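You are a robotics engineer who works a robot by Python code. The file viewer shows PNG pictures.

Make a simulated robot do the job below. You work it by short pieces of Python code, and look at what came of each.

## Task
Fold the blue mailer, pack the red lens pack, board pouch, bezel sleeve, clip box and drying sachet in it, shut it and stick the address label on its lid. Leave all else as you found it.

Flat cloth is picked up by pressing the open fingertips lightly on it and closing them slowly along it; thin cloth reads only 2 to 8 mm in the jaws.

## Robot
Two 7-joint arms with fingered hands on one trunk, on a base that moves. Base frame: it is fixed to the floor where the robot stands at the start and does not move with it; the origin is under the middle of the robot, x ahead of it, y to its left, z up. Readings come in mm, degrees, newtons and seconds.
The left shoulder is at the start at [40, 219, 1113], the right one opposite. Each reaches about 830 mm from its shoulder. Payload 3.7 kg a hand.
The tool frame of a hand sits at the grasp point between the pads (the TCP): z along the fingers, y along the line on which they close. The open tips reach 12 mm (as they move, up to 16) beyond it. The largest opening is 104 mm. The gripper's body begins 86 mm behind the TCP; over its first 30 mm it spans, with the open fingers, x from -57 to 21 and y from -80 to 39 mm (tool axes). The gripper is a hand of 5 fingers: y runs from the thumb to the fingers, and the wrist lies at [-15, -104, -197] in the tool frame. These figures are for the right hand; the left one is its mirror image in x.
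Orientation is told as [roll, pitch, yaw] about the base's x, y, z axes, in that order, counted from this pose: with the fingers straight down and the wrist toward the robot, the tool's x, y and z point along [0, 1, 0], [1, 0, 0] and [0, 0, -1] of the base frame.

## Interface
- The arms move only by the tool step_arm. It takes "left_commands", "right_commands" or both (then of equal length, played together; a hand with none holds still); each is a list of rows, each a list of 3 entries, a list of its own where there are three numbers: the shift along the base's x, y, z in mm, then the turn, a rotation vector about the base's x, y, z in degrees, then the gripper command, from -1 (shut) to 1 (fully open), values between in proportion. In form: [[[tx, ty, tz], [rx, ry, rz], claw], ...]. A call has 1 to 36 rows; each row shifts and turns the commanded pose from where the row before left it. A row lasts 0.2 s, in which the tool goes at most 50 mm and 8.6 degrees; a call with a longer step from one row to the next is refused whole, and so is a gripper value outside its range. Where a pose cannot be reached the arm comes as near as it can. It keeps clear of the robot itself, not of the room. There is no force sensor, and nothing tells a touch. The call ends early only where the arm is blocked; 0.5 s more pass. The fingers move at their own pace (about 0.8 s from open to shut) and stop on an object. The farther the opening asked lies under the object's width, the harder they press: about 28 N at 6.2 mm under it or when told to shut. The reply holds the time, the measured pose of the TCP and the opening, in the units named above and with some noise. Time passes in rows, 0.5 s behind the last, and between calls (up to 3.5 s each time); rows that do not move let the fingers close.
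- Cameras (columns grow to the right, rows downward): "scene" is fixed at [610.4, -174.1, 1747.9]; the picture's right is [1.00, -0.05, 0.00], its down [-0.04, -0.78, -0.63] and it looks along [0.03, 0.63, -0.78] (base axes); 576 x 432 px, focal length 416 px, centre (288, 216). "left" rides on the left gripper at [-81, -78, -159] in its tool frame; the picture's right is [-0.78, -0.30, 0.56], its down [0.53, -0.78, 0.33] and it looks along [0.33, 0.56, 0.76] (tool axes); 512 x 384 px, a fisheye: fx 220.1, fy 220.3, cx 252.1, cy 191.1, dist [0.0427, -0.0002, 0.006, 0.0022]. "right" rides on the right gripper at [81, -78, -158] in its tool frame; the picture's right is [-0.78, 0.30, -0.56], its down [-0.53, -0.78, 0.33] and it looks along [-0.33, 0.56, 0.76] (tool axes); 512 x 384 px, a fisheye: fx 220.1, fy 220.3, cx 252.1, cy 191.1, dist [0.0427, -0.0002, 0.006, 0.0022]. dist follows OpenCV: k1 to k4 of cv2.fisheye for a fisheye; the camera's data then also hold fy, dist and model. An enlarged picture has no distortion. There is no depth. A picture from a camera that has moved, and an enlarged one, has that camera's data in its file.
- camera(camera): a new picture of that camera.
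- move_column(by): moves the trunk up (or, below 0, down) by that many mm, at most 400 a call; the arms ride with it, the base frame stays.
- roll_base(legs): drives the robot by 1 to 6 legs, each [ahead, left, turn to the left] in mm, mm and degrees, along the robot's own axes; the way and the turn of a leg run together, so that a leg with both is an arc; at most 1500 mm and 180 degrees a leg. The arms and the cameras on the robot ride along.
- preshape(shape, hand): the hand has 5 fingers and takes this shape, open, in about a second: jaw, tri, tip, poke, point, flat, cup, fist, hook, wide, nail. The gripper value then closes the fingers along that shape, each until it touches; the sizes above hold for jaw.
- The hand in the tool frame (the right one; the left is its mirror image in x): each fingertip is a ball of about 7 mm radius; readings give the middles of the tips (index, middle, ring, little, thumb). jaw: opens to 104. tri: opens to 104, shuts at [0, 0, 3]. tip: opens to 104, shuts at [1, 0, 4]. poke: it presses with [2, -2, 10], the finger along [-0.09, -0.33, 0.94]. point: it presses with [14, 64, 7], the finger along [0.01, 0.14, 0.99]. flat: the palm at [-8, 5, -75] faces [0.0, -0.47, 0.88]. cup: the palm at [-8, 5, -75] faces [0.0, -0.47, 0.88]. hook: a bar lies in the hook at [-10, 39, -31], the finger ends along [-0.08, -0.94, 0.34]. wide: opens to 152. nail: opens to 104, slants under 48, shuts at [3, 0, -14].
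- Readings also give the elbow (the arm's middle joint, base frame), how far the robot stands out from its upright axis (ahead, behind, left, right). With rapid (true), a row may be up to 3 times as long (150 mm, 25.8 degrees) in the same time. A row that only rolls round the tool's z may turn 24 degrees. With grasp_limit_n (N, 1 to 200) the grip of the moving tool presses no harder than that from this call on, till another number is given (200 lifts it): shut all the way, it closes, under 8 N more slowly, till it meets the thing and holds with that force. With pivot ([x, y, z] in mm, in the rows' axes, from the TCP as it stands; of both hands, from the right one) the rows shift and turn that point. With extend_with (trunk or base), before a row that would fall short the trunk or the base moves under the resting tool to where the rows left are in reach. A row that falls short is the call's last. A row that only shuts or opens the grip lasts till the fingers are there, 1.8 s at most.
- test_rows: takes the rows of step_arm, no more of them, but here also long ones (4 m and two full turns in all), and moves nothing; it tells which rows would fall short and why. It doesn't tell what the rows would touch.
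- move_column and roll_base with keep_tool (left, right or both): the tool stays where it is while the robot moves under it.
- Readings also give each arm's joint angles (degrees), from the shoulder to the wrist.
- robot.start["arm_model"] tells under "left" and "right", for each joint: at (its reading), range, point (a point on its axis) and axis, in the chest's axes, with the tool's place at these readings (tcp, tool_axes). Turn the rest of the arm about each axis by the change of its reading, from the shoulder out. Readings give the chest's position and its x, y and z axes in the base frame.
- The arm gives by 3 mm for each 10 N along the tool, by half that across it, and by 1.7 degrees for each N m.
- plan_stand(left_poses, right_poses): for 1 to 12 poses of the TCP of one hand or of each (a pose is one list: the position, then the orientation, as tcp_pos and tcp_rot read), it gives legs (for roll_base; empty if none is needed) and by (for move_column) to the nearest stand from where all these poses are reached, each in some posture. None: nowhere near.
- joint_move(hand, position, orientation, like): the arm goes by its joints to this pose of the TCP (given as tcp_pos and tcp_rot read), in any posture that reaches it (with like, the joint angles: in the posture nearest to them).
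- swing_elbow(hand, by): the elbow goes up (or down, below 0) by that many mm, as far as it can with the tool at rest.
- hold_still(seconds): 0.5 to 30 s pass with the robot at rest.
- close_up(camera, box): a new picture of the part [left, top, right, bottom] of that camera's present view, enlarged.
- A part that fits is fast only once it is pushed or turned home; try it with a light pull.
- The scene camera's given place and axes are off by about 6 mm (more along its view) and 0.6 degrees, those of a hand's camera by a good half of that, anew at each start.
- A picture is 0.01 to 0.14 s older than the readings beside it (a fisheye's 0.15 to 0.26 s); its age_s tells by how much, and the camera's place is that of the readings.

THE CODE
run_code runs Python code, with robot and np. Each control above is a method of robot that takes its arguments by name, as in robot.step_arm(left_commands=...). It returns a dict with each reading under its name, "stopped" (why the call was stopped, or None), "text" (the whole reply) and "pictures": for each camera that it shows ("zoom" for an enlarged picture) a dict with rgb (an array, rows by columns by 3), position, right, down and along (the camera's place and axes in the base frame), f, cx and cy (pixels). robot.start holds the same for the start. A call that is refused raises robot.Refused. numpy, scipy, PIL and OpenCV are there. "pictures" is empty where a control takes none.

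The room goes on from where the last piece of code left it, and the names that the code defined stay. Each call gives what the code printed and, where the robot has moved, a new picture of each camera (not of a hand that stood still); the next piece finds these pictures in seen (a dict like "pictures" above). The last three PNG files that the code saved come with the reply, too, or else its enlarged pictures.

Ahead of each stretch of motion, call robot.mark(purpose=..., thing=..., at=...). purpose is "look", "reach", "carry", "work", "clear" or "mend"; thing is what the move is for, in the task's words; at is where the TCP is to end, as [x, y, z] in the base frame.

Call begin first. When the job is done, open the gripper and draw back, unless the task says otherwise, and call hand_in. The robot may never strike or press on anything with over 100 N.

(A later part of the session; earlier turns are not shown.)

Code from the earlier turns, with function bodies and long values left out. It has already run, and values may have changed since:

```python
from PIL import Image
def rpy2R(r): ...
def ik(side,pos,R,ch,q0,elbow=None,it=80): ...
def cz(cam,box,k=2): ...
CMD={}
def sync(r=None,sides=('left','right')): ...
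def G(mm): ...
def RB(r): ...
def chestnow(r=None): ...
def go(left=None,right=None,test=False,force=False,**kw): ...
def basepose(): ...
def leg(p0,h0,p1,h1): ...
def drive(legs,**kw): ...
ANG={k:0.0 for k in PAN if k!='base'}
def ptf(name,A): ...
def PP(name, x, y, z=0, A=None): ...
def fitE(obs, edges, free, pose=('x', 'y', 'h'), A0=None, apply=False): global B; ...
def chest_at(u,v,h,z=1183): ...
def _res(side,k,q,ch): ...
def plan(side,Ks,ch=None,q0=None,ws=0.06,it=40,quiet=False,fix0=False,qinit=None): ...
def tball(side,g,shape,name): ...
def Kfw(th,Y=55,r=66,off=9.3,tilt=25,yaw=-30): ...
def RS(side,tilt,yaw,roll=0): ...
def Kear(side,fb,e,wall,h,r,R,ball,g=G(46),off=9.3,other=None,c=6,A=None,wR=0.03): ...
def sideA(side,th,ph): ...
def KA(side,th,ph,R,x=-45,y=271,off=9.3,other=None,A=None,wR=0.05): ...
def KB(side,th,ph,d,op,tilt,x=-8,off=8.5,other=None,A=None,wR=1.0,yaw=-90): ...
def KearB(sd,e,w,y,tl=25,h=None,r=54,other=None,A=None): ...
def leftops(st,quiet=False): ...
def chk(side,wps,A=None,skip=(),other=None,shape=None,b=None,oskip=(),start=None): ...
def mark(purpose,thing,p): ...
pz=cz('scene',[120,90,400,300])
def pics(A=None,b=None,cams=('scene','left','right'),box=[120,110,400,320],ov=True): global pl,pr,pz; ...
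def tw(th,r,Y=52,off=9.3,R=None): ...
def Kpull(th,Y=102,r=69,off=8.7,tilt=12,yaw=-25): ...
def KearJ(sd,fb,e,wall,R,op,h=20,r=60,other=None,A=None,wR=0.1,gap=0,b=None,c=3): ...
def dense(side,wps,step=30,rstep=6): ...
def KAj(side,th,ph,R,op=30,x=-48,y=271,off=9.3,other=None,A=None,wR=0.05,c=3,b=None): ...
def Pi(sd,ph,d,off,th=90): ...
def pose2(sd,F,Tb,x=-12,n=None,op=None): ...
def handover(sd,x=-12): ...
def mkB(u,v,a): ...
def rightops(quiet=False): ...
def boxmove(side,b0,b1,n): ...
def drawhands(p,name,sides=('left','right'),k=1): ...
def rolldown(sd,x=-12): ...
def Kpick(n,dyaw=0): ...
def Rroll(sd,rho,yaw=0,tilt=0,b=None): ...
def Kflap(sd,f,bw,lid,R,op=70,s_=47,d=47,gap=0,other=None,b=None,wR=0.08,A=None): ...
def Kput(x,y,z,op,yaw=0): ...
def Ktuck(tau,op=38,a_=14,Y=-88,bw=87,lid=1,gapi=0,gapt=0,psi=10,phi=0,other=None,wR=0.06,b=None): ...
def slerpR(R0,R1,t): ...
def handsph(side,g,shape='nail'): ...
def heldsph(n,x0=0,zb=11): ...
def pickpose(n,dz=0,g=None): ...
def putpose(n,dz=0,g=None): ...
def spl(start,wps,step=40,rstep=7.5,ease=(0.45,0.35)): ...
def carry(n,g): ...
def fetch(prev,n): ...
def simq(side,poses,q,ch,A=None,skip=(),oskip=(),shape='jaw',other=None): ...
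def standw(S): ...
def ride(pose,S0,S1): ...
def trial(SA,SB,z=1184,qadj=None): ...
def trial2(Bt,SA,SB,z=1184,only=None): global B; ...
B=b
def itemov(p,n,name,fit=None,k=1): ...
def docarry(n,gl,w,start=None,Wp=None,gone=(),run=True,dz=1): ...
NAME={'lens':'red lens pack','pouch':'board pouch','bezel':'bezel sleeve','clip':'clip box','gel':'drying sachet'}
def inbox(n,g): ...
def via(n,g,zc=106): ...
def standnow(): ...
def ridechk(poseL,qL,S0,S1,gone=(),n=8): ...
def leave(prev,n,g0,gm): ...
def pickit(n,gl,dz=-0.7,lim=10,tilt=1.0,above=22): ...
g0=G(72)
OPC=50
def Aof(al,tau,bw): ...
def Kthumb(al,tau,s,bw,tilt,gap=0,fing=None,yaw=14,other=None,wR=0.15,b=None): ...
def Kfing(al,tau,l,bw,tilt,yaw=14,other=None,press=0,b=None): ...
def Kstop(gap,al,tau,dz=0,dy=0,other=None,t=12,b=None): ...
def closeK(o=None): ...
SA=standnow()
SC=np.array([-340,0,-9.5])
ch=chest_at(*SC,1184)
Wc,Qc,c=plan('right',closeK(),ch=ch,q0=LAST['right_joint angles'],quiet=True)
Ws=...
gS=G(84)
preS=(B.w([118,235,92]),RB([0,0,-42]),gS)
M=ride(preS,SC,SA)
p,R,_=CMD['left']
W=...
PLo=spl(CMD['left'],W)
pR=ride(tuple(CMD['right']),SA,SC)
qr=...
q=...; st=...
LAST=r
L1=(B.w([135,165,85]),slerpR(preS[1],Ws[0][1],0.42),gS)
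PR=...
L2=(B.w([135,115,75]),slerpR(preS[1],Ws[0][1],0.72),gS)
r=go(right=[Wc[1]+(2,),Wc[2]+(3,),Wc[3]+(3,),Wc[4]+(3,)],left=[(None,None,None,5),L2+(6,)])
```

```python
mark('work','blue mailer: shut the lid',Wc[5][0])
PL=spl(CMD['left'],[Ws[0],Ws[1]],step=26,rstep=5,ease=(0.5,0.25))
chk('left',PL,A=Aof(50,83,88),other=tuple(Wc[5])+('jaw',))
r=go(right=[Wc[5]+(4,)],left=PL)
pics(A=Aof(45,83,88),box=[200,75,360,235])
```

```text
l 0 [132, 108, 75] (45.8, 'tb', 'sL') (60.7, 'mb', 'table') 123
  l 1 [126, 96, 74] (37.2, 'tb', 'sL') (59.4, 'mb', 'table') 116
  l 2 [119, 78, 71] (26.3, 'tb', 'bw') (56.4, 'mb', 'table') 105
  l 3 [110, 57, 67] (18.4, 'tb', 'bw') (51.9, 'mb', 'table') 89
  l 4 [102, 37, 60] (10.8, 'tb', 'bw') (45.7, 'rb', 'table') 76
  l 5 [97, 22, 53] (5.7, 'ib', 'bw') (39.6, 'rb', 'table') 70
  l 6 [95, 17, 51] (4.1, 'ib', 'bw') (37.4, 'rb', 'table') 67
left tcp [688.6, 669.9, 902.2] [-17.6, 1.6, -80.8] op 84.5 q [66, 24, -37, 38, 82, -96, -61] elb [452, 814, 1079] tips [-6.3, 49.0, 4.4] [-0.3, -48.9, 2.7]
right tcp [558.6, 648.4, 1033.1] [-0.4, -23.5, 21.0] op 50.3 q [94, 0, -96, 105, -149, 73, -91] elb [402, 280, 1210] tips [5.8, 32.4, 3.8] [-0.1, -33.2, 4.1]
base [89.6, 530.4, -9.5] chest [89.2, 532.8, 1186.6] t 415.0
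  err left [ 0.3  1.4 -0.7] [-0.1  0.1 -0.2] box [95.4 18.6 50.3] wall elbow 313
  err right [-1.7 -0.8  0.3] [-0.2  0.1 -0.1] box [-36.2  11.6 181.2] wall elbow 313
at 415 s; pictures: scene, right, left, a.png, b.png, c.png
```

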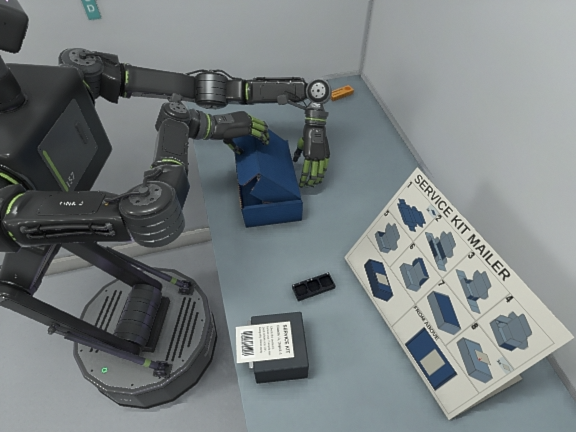

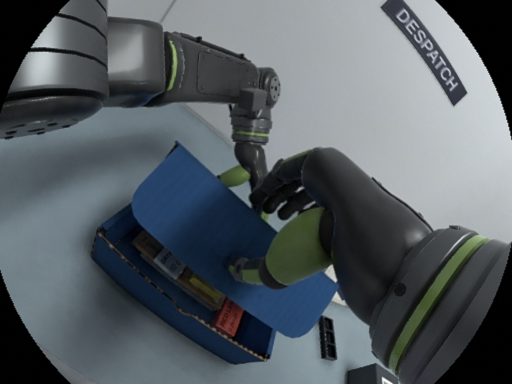

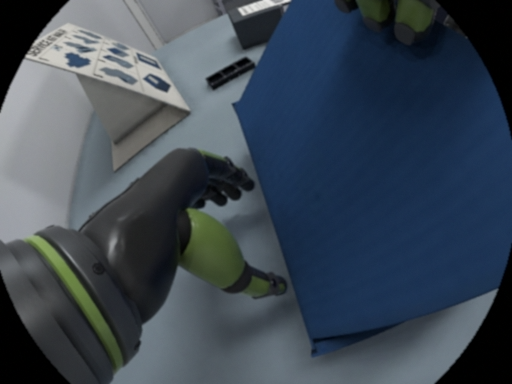

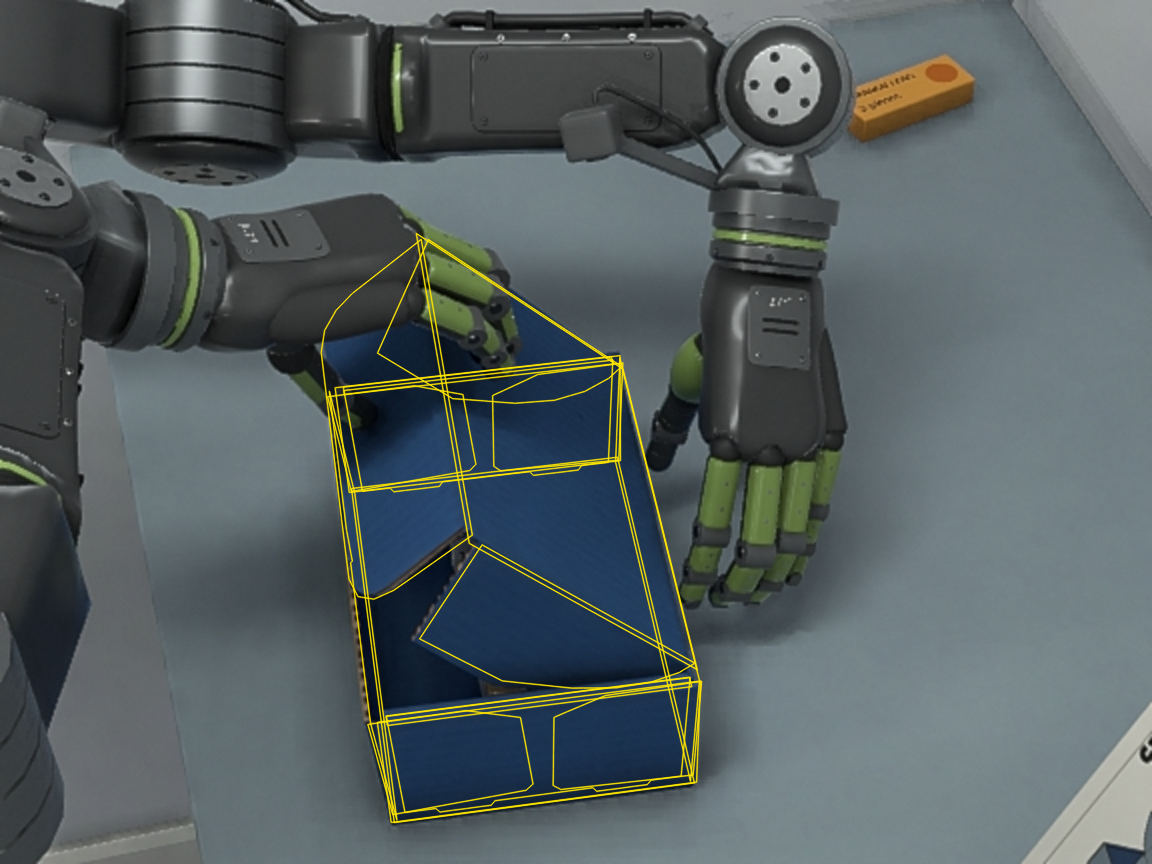

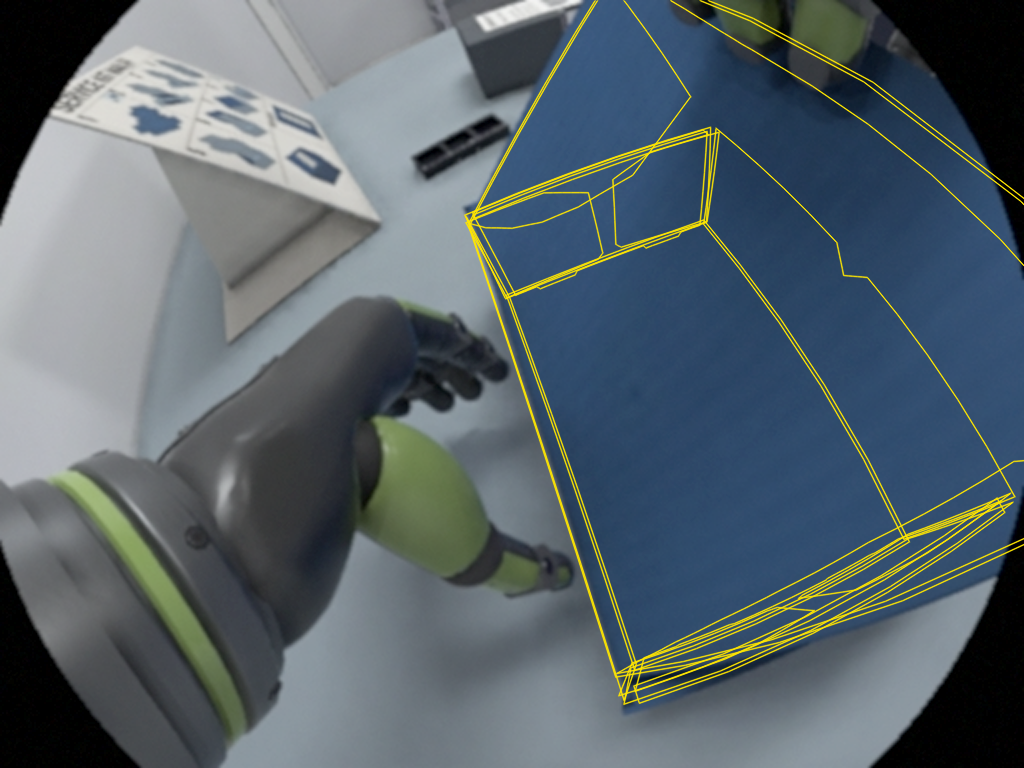

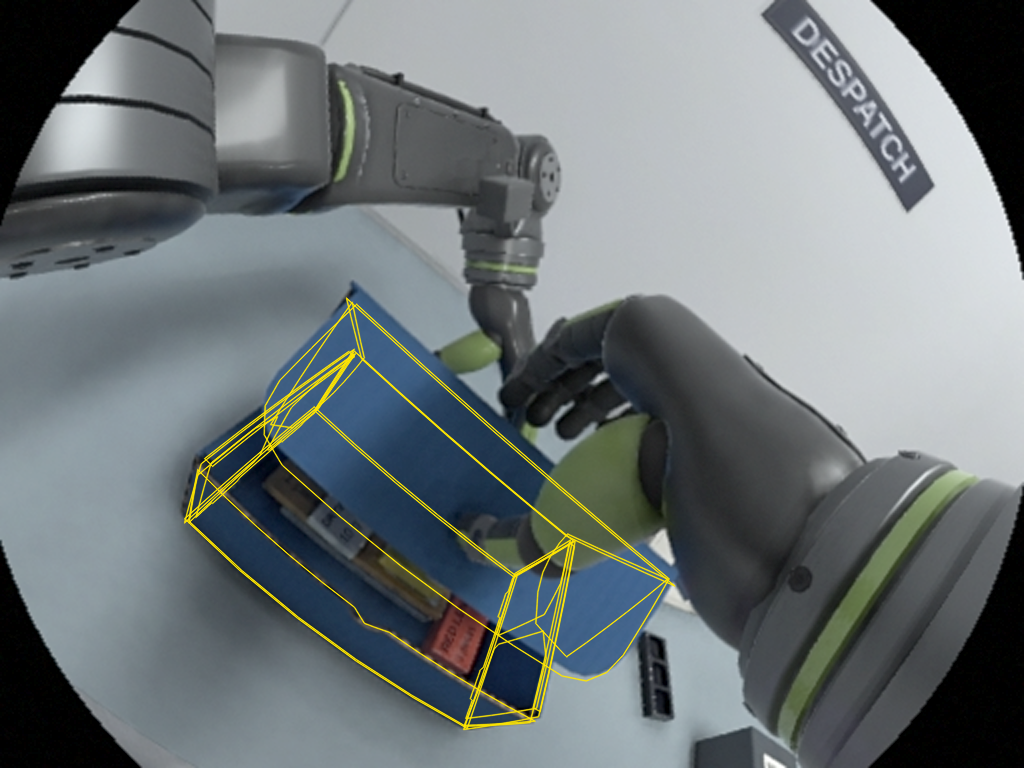

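```python
mark('work','blue mailer: guide the tuck flap in',Wc[7][0])
r=go(right=[Wc[6]+(3,),Wc[7]+(4,)],left=[(CMD['left'][0]+B.R@[-2,0,0],None,None,2)])
print(r['right_fingertips'])
pics(A=Aof(32,102,85.5),box=[220,120,330,235])
```

```text
left tcp [687.9, 669.5, 901.8] [-17.6, 1.7, -80.8] op 82.3 q [65, 25, -36, 39, 82, -96, -60] elb [450, 816, 1080] tips [-6.4, 48.2, 3.2] [1.1, -50.3, 2.4]
right tcp [559.3, 645.6, 987.8] [3.4, -14.4, 17.9] op 50.1 q [91, -1, -97, 100, -142, 70, -93] elb [405, 280, 1190] tips [5.8, 32.4, 3.8] [1.9, -33.9, 3.5]
base [89.6, 530.4, -9.5] chest [88.9, 532.9, 1186.6] t 416.9
  err left [ 1.6  1.2 -1.1] [ 0.   0.1 -0.2] box [94.7 18.3 49.9] wall elbow 311
  err right [-0.9 -2.3  0.1] [-0.  -0.2  0.1] box [-35.8   8.7 135.9] wall elbow 311
[[5.8, 32.4, 3.8], [-10.8, 31.8, 4.9], [-27.5, 26.3, 0.0], [-41.7, 29.0, -11.6], [1.9, -33.9, 3.5]]
at 417 s; pictures: scene, right, a.png, b.png, c.png
```

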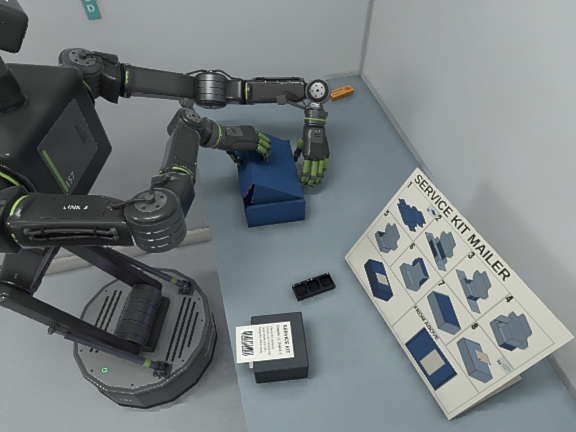

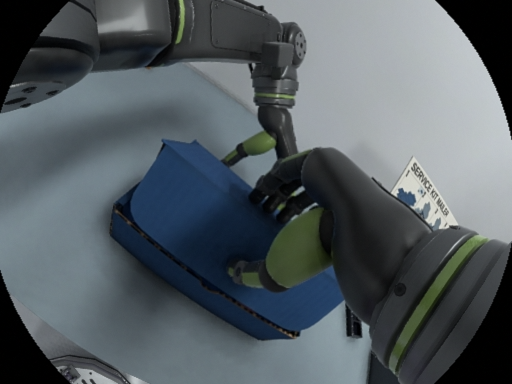

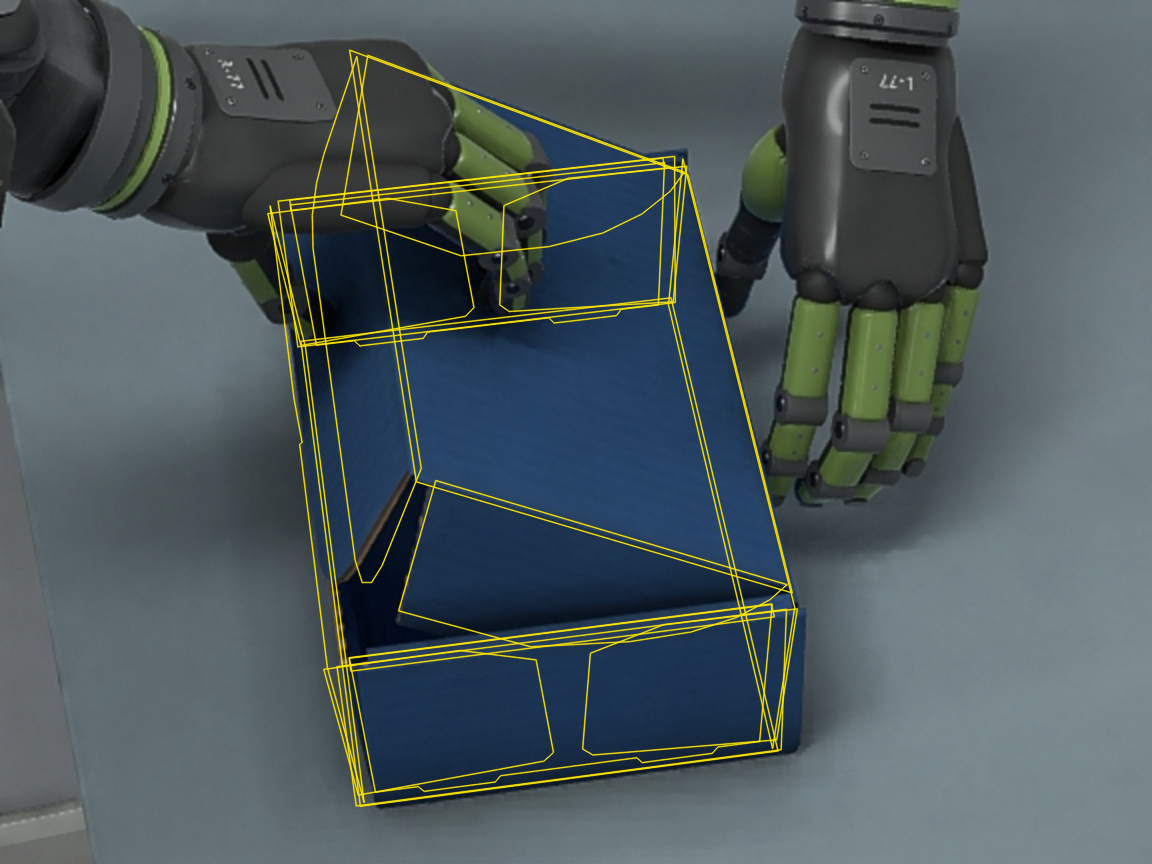

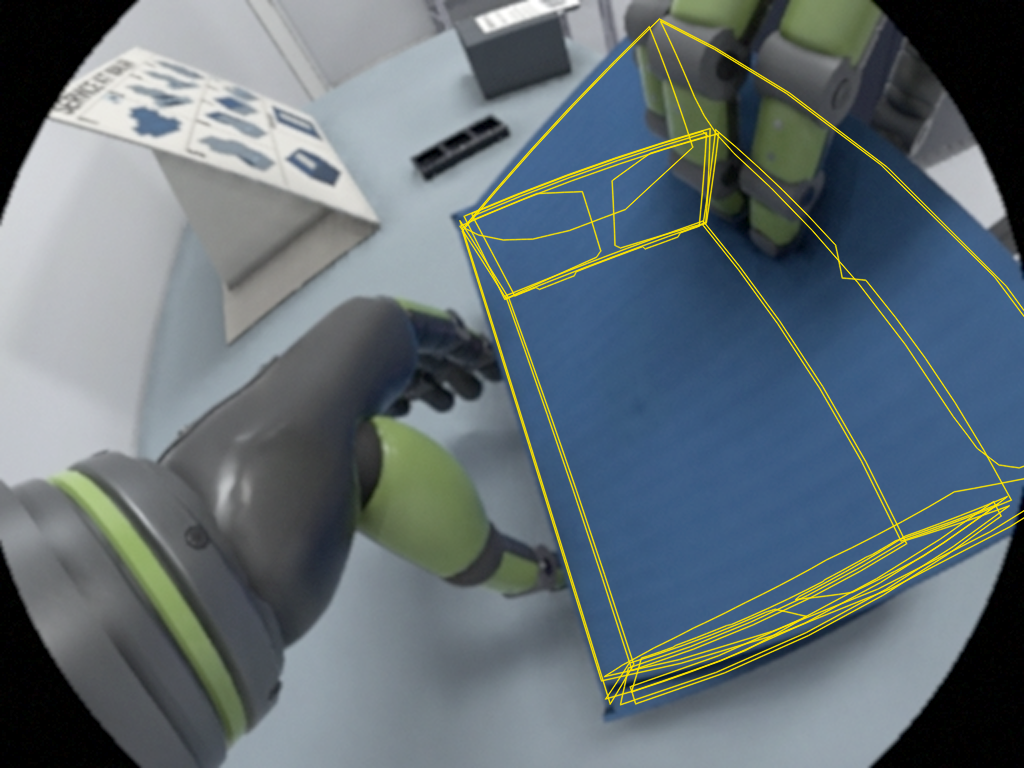

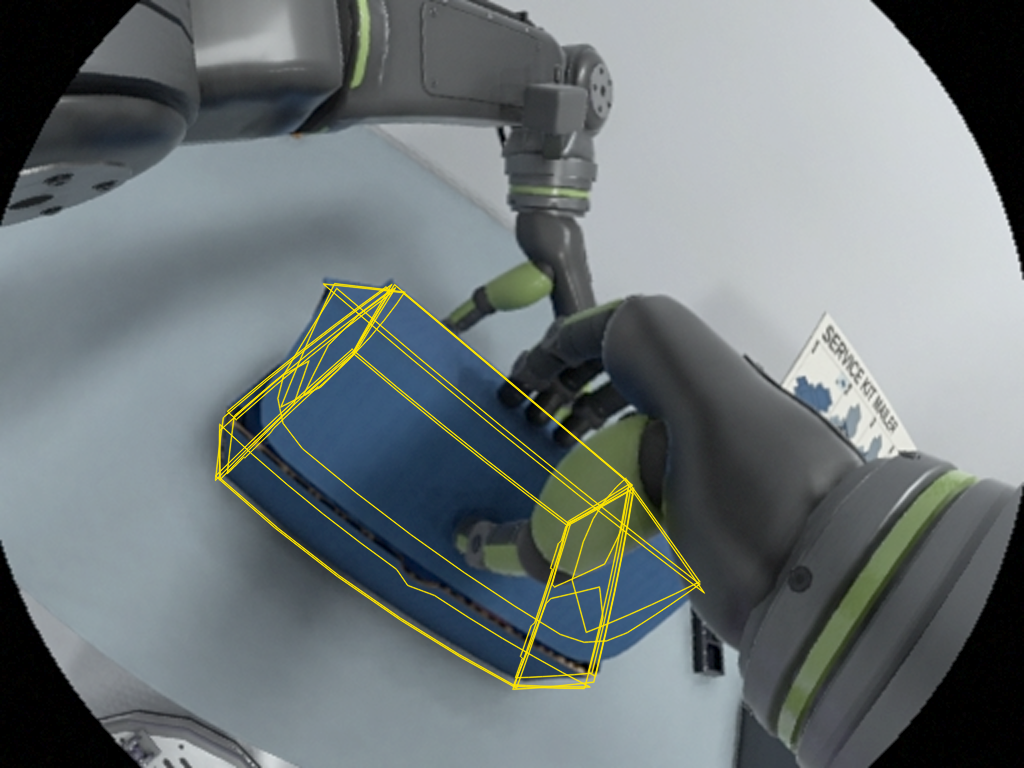

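```python
pics(ov=False,box=[232,160,312,230],cams=('scene',))
p2=cz('right',[100,130,350,360]); im=p2['rgb']; Image.fromarray(np.clip(255*(im/255.)**0.7,0,255).astype(np.uint8)).save('c.png')
im=pz['rgb']; Image.fromarray(np.clip(255*(im/255.)**0.7,0,255).astype(np.uint8)).save('a.png')
```

```text
at 417 s; pictures: c.png, a.png
```

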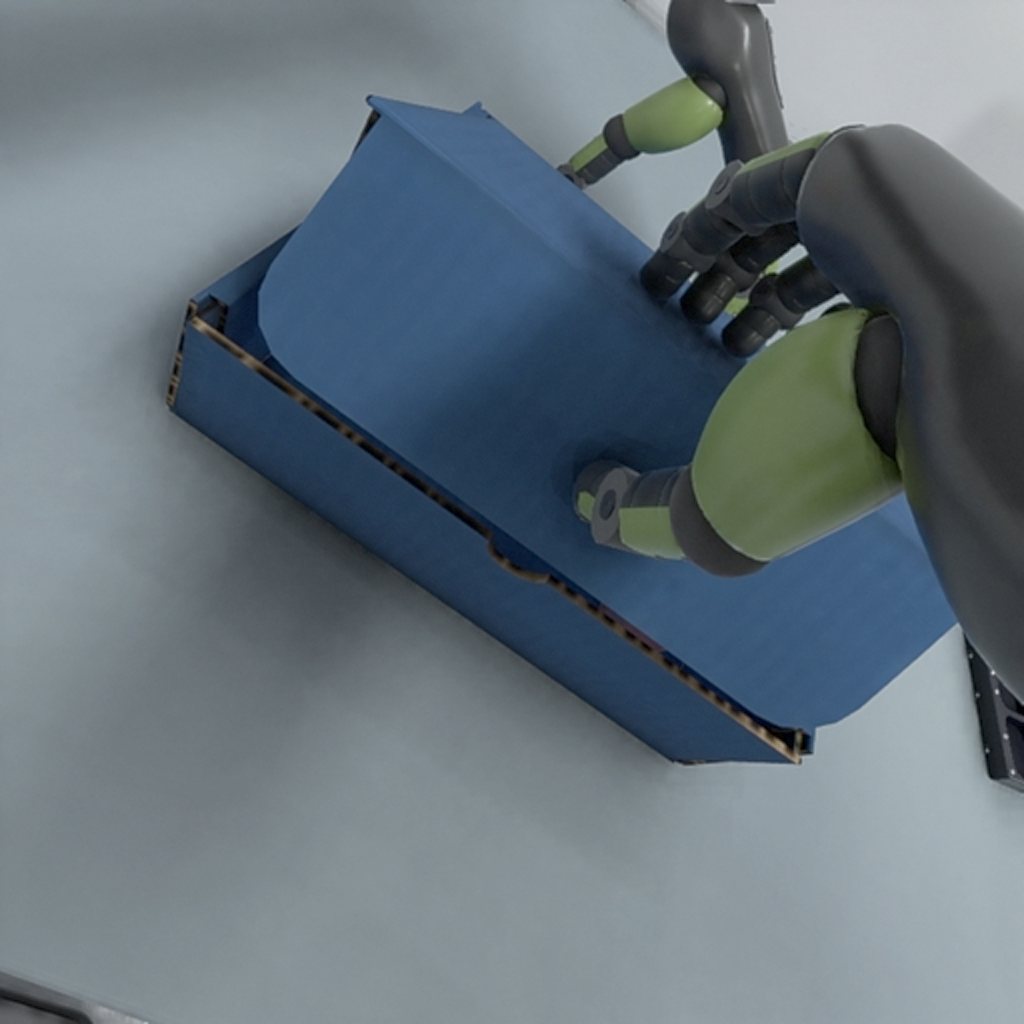

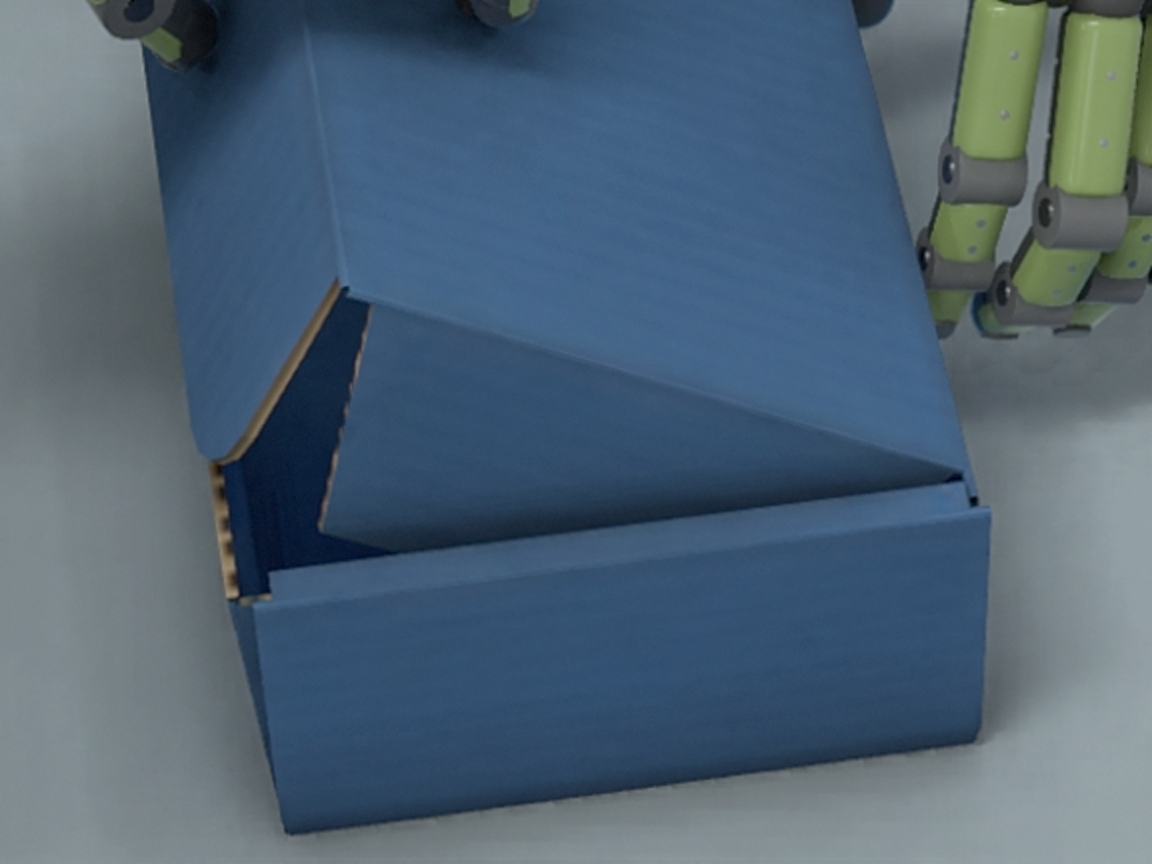

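```python
obs=[(pz,286,833,'base',-78,-123,-3),(pz,977,742,'base',78,-123,-3),(pz,232,598,'fw',-154.3,-118,-1.5),(pz,345,290,'lid',303.5,-110,-3),(pz,371,305,'lfR',297,-110,-2),(pz,322,528,'lfR',273.6,-179,-2),(pz,968,478,'lid',154.5,-110,-3),(pz,989,507,'sR',78,-199.3,-3),(pz,254,603,'sR',-78,-199.3,-3),
(p2,192,319,'fw',-154.3,118,-1.5),(p2,797,761,'fw',-154.3,-118,-1.5),(p2,489,537,'fw',-154.3,11.3,-1.5),(p2,553,578,'fw',-154.3,-11.3,-1.5),(p2,371,96,'lid',303.5,110,-3),(p2,169,408,'base',-78,121,-3),(p2,678,763,'base',-78,-121,-3),(p2,259,291,'tuck',363,102,-3),(p2,261,328,'tuck',372,94,-3)]
edges=[(pz,300,340,'tuck',(303.5,-105),(351,-105),-3),(pz,262,405,'tuck',(303.5,-105),(351,-105),-3),(pz,158,150,'tuck',(376,80),(376,-80),-3),(pz,186,400,'tuck',(376,80),(376,-80),-3),(p2,400,455,'tuck',(376,80),(376,-80),-3),(p2,700,674,'tuck',(376,80),(376,-80),-3),(p2,900,672,'tuck',(303.5,-105),(351,-105),-3)]
b,a=fitE(obs,edges,['fw','bw','lid','tuck','lfR'],pose=('x','y','h'),A0=Aof(32,95,89))
print('alpha',180-a['bw']-a['lid'],'tip out',PP('tuck',376,0,-3,a),'tip in',PP('tuck',376,0,0,a),'fw top in',PP('fw',-154.3,50,0,a))
pp,RR=np.array(LAST['right_tcp_pos']),rpy2R(LAST['right_tcp_rot'])
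for nm,t,pn in (('thumb',LAST['right_fingertips'][4],'tuck'),('mid',LAST['right_fingertips'][1],'lid'),('idx',LAST['right_fingertips'][0],'lid')):
    Rr,tt=ptf(pn,a); print(nm,((b.l(pp+RR@np.array(t))-tt)@Rr).round(1))
pp,RR=np.array(LAST['left_tcp_pos']),rpy2R(LAST['left_tcp_rot']); print([b.l(pp+RR@np.array(LAST['left_fingertips'][i])).round(1) for i in (0,4)])
```

```text
{'x': 602.7, 'y': 641.8, 'h': 6.3, 'fw': 85.7, 'bw': 91.5, 'lid': 56.7, 'tuck': 95.2, 'lfR': 94.0} T [191.3   2.4   3. ] -5.6 res [[-2, 10], [5, 9], [-1, 1], [3, -1], [3, -1], [-7, 0], [1, -7], [3, 6], [0, 4], [-3, -6], [1, 1], [-1, -4], [-7, -2], [-4, 0], [-2, -1], [-8, 1], [1, 7], [7, 13]] [-2, -1, -1, 2, 0, -2, -3]
alpha 31.76511792614062 tip out [-86.    0.   90.7] tip in [-83.3   0.   89.4] fw top in [-80.9  50.   76.2]
thumb [340.9   4.1  -7.6]
mid [258.1   4.7 -10.2]
idx [262.   20.9 -10.4]
[array([ 83.1, -30.2,  47.4]), array([85.5, 68.6, 48.8])]
at 417 s; pictures: none, as the robot has not moved
```

```python
B=b; ANG.update(fw=85.7,lfR=94)
oL=tuple(CMD['left'])+('jaw',)
K2=[Kthumb(31.8,95.2,37.4,91.5,16,gap=-3.2,fing=-0.3,other=oL),Kthumb(31,104.5,37,91,16,gap=-3.2,fing=-0.3,other=oL),Kthumb(26.5,104.5,37,91,19,gap=-3.2,fing=-0.3,other=oL),Kthumb(22,101,37,91,22,gap=-3.2,fing=-0.3,other=oL)]
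for k in K2: k['c']=-3
W2,Q2,c=plan('right',K2,qinit=np.tile(LAST['right_joint angles'],(4,1)))
off=np.array(LAST['right_tcp_pos'])-W2[0][0]; print(off,B.l(CMD['right'][0]),B.l(W2[0][0]))
dlt=CMD['right'][0]-np.array(LAST['right_tcp_pos']); print(dlt)
W2=[(w[0]+dlt,w[1],w[2]) for w in W2]
r=go(right=[W2[1]+(3,)])
pics(ov=False,box=[232,160,312,230],cams=('scene',))
p2=cz('right',[100,130,350,360]); im=p2['rgb']; Image.fromarray(np.clip(255*(im/255.)**0.7,0,255).astype(np.uint8)).save('c.png')
im=pz['rgb']; Image.fromarray(np.clip(255*(im/255.)**0.7,0,255).astype(np.uint8)).save('a.png')
```

```text
tcp [-45, 12, 135] z [0.26, 0.07, -0.96] y [0.93, 0.23, 0.27] q [102, -5, -107, 99, -138, 63, -85] e0 rb/lid 5 tip/table 136 oh 77
tcp [-40, 12, 131] z [0.26, 0.08, -0.96] y [0.94, 0.22, 0.27] q [102, -5, -109, 98, -139, 62, -83] e0 rb/lid 5 tip/table 132 oh 75
tcp [-44, 12, 121] z [0.34, 0.07, -0.94] y [0.91, 0.22, 0.35] q [101, -7, -112, 101, -146, 65, -77] e0 rb/lid 5 tip/table 119 oh 84
tcp [-49, 12, 113] z [0.41, 0.05, -0.91] y [0.88, 0.23, 0.41] q [102, -9, -116, 103, -152, 69, -71] e0 rb/lid 5 tip/table 107 oh 95
cost 1.4
[ 2.8 -3.4  0.6] [-41.6  10.7 135.8] [-45.1  12.2 135.3]
[ 0.9  2.3 -0.1]
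right tcp [561.2, 647.6, 982.0] [1.4, -15.7, 19.2] op 50.1 q [89, -2, -97, 99, -144, 71, -95] elb [406, 285, 1178] tips [5.8, 32.4, 3.8] [0.0, -34.5, 2.5]
base [89.6, 530.4, -9.5] chest [89.5, 533.1, 1183.5] t 418.0
  err right [-1.7 -3.8 -0.5] [0.3 0.4 0. ] box [-40.6  10.3 130.1] wall elbow 309
at 418 s; pictures: scene, right, c.png, a.png
```

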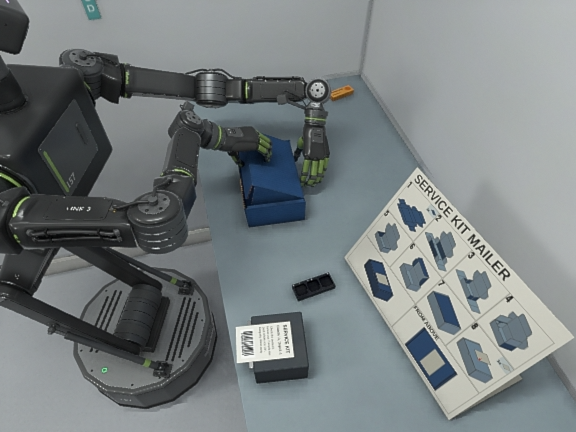

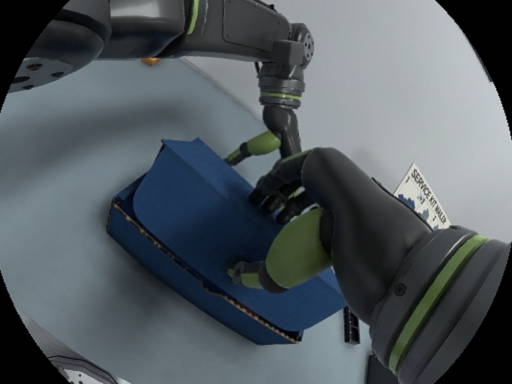

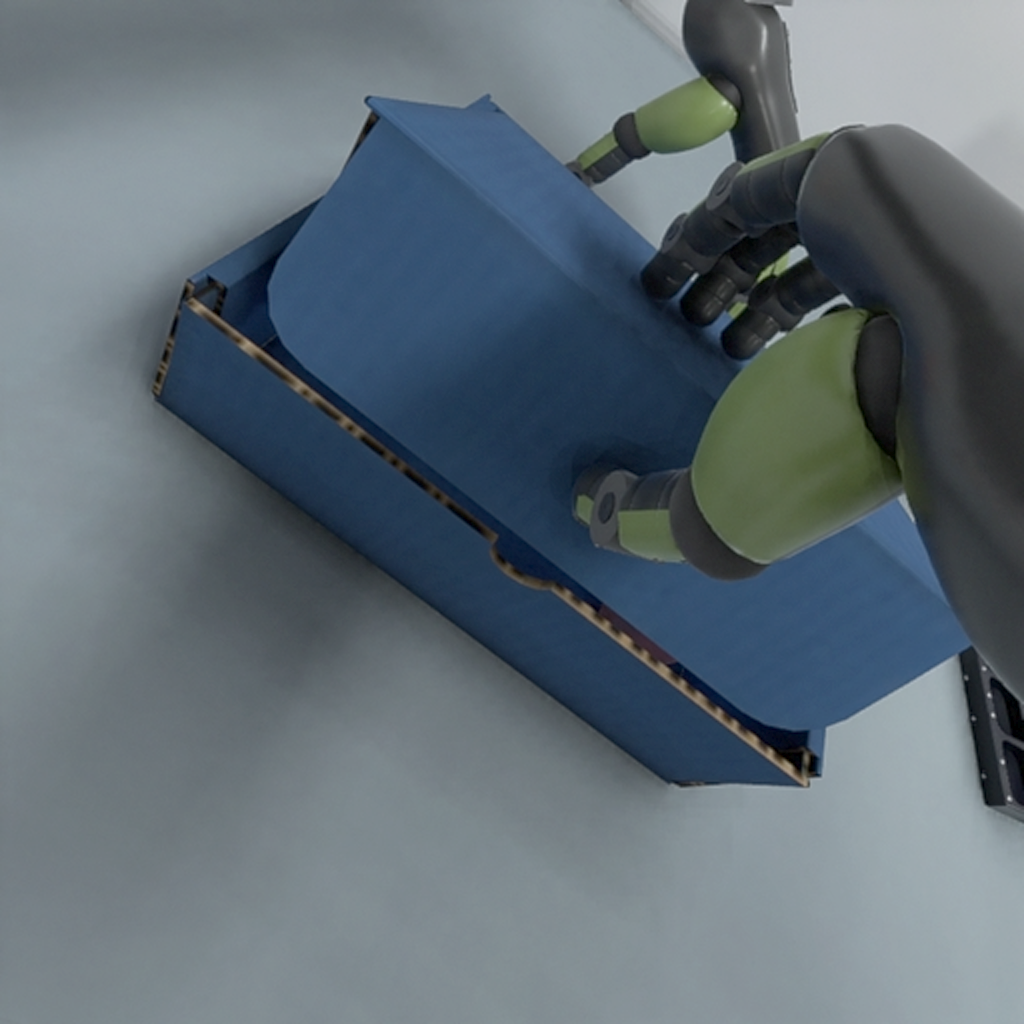

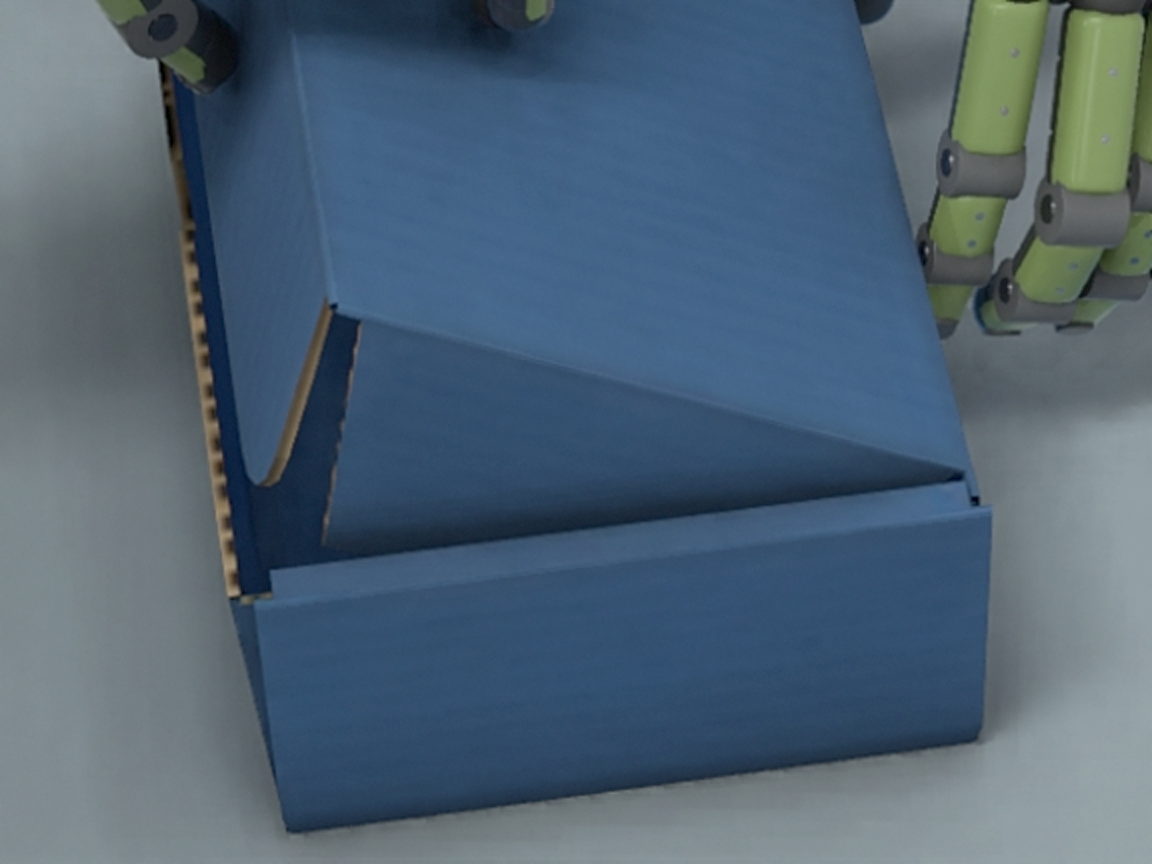

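```python
mark('work','blue mailer: guide the tuck flap in',W2[3][0])
r=go(right=[W2[2]+(3,),W2[3]+(2,)]); print(r['right_fingertips'])
pics(ov=False,box=[232,160,312,230],cams=('scene',))
p2=cz('right',[100,130,350,360]); im=p2['rgb']; Image.fromarray(np.clip(255*(im/255.)**0.7,0,255).astype(np.uint8)).save('c.png')
im=pz['rgb']; Image.fromarray(np.clip(255*(im/255.)**0.7,0,255).astype(np.uint8)).save('a.png')
```

```text
right tcp [552.6, 646.8, 964.6] [-3.1, -24.7, 20.7] op 50.0 q [80, -2, -97, 104, -164, 78, -94] elb [400, 287, 1128] tips [5.8, 32.9, 4.6] [0.0, -33.8, 3.3]
base [89.6, 530.4, -9.5] chest [91.0, 533.5, 1185.3] t 419.6
  err right [-1.1 -4.   0.1] [ 0.1 -0.2  0. ] box [-49.2  10.4 112.7] wall elbow 307
[[5.8, 32.9, 4.6], [-11.3, 31.1, 3.4], [-27.5, 26.3, 0.0], [-41.7, 29.0, -11.6], [0.0, -33.8, 3.3]]
at 420 s; pictures: scene, right, c.png, a.png
```

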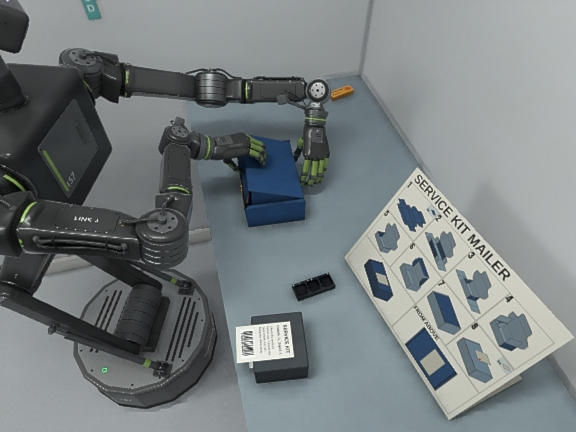

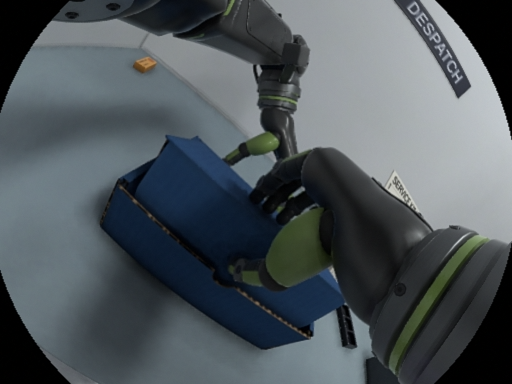

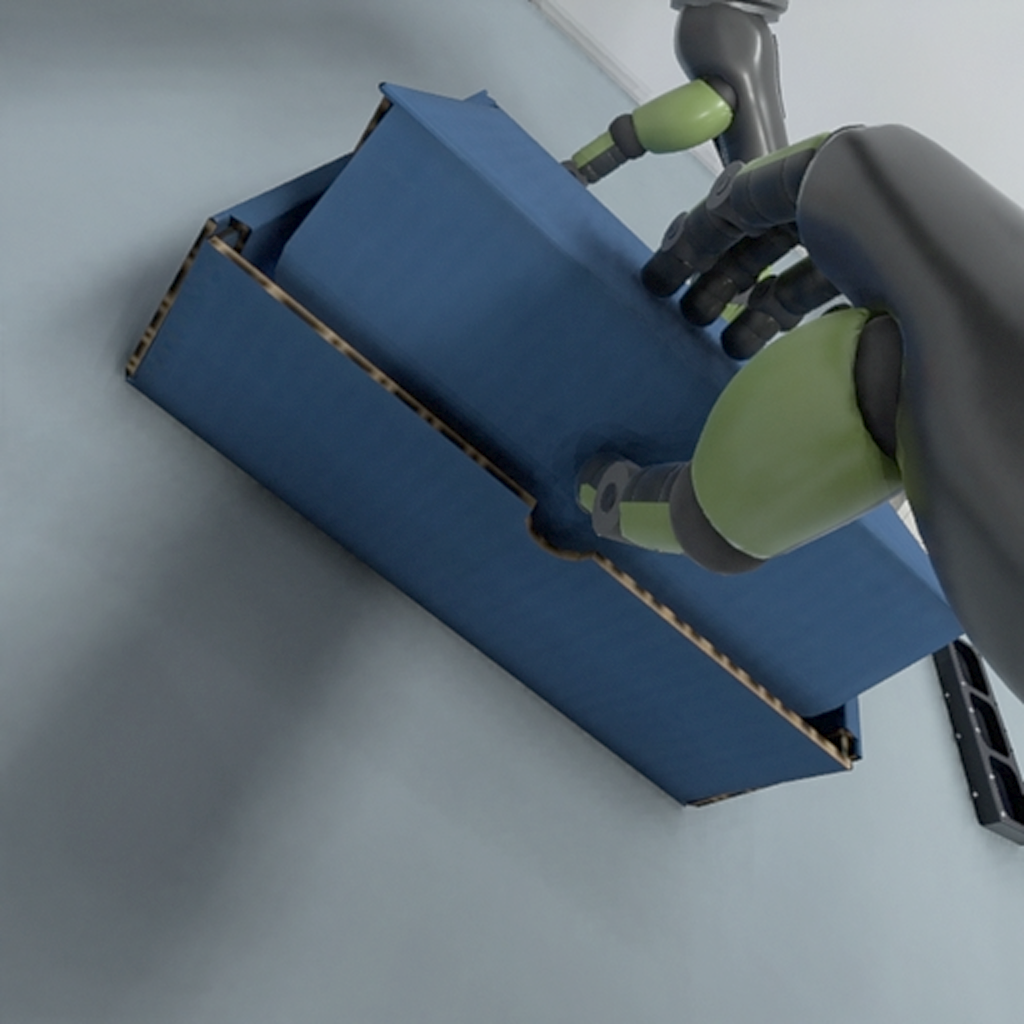

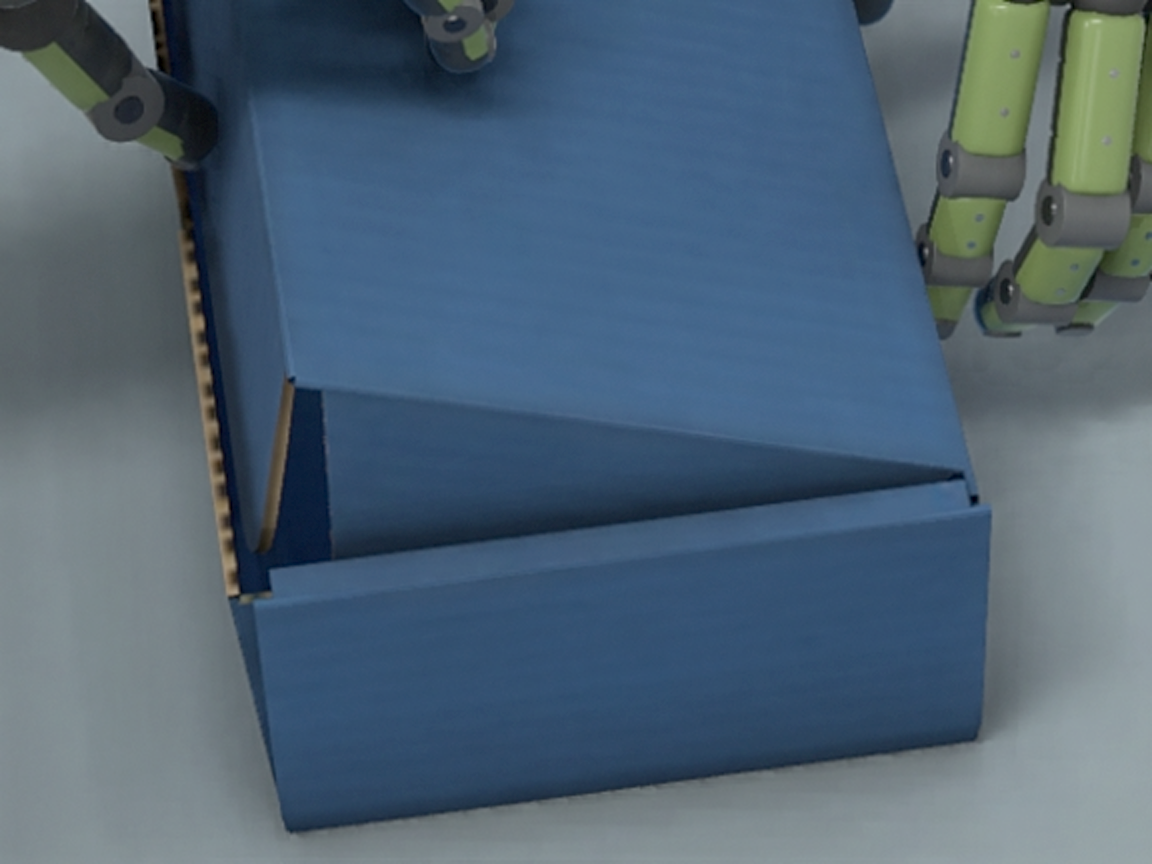

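```python
K3=[Kfing(17,99,108,90,15,other=oL),Kfing(11,95,112,90,7,other=oL),Kfing(4,92,116,90,1,other=oL),Kfing(-1,90,118,90,-2,other=oL)]
W3,Q3,c=plan('right',K3,qinit=np.tile(LAST['right_joint angles'],(4,1)))
W3=[(w[0]+[0,2,0],w[1],w[2]) for w in W3]
chk('right',W3,A=[k['A'] for k in K3],skip=('mb','ib','rb'))
mark('work','blue mailer: press the lid home',W3[3][0])
r=go(right=[W3[0]+(2,),W3[1]+(2,),W3[2]+(2,),W3[3]+(3,)]); print(r['right_fingertips'])
pics(ov=False,box=[222,135,322,230],cams=('scene','left'))
p2=cz('right',[100,110,380,380]); im=p2['rgb']; Image.fromarray(np.clip(255*(im/255.)**0.7,0,255).astype(np.uint8)).save('c.png')
im=pz['rgb']; Image.fromarray(np.clip(255*(im/255.)**0.7,0,255).astype(np.uint8)).save('a.png')
```

```text
tcp [-58, 11, 112] z [0.25, 0.06, -0.97] y [0.94, 0.24, 0.25] q [79, -2, -90, 101, -151, 78, -103] e0 rb/lid 5 tb/table 97 oh 92
tcp [-66, 11, 107] z [0.12, 0.03, -0.99] y [0.96, 0.24, 0.12] q [79, -3, -88, 98, -143, 79, -107] e0 rb/lid 5 tb/table 96 oh 90
tcp [-72, 11, 97] z [0.02, 0.01, -1.0] y [0.97, 0.24, 0.02] q [79, -4, -87, 94, -137, 80, -110] e0 rb/lid 5 tb/table 89 oh 93
tcp [-75, 11, 89] z [-0.03, -0.01, -1.0] y [0.97, 0.24, -0.03] q [78, -5, -87, 92, -134, 80, -112] e0 rb/lid 4 tb/table 82 oh 96
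cost 0.9
  r 0 [-58, 13, 112] (-1.3, 'tb', 'tuck') (93.2, 'tb', 'table') 1000
  r 1 [-65, 13, 107] (11.0, 'tb', 'tuck') (95.7, 'tb', 'table') 1000
  r 2 [-72, 13, 97] (15.5, 'idip', 'lid') (89.2, 'tb', 'table') 1000
  r 3 [-75, 13, 88] (15.3, 'mdip', 'lid') (82.4, 'tb', 'table') 1000
right tcp [526.1, 643.4, 941.0] [0.0, 1.7, 20.1] op 50.0 q [82, -5, -90, 93, -131, 78, -109] elb [404, 302, 1142] tips [5.8, 32.4, 4.1] [0.7, -33.1, 3.0]
base [89.6, 530.4, -9.5] chest [91.1, 533.6, 1185.3] t 421.9
  err right [-0.6 -3.1  0.6] [ 0.  -0.2 -0.1] box [-76.   10.   89.1] wall elbow 306
[[5.8, 32.4, 4.1], [-11.2, 32.2, 3.5], [-26.6, 32.0, -0.1], [-43.2, 35.0, -11.9], [0.7, -33.1, 3.0]]
at 422 s; pictures: scene, right, b.png, c.png, a.png
```

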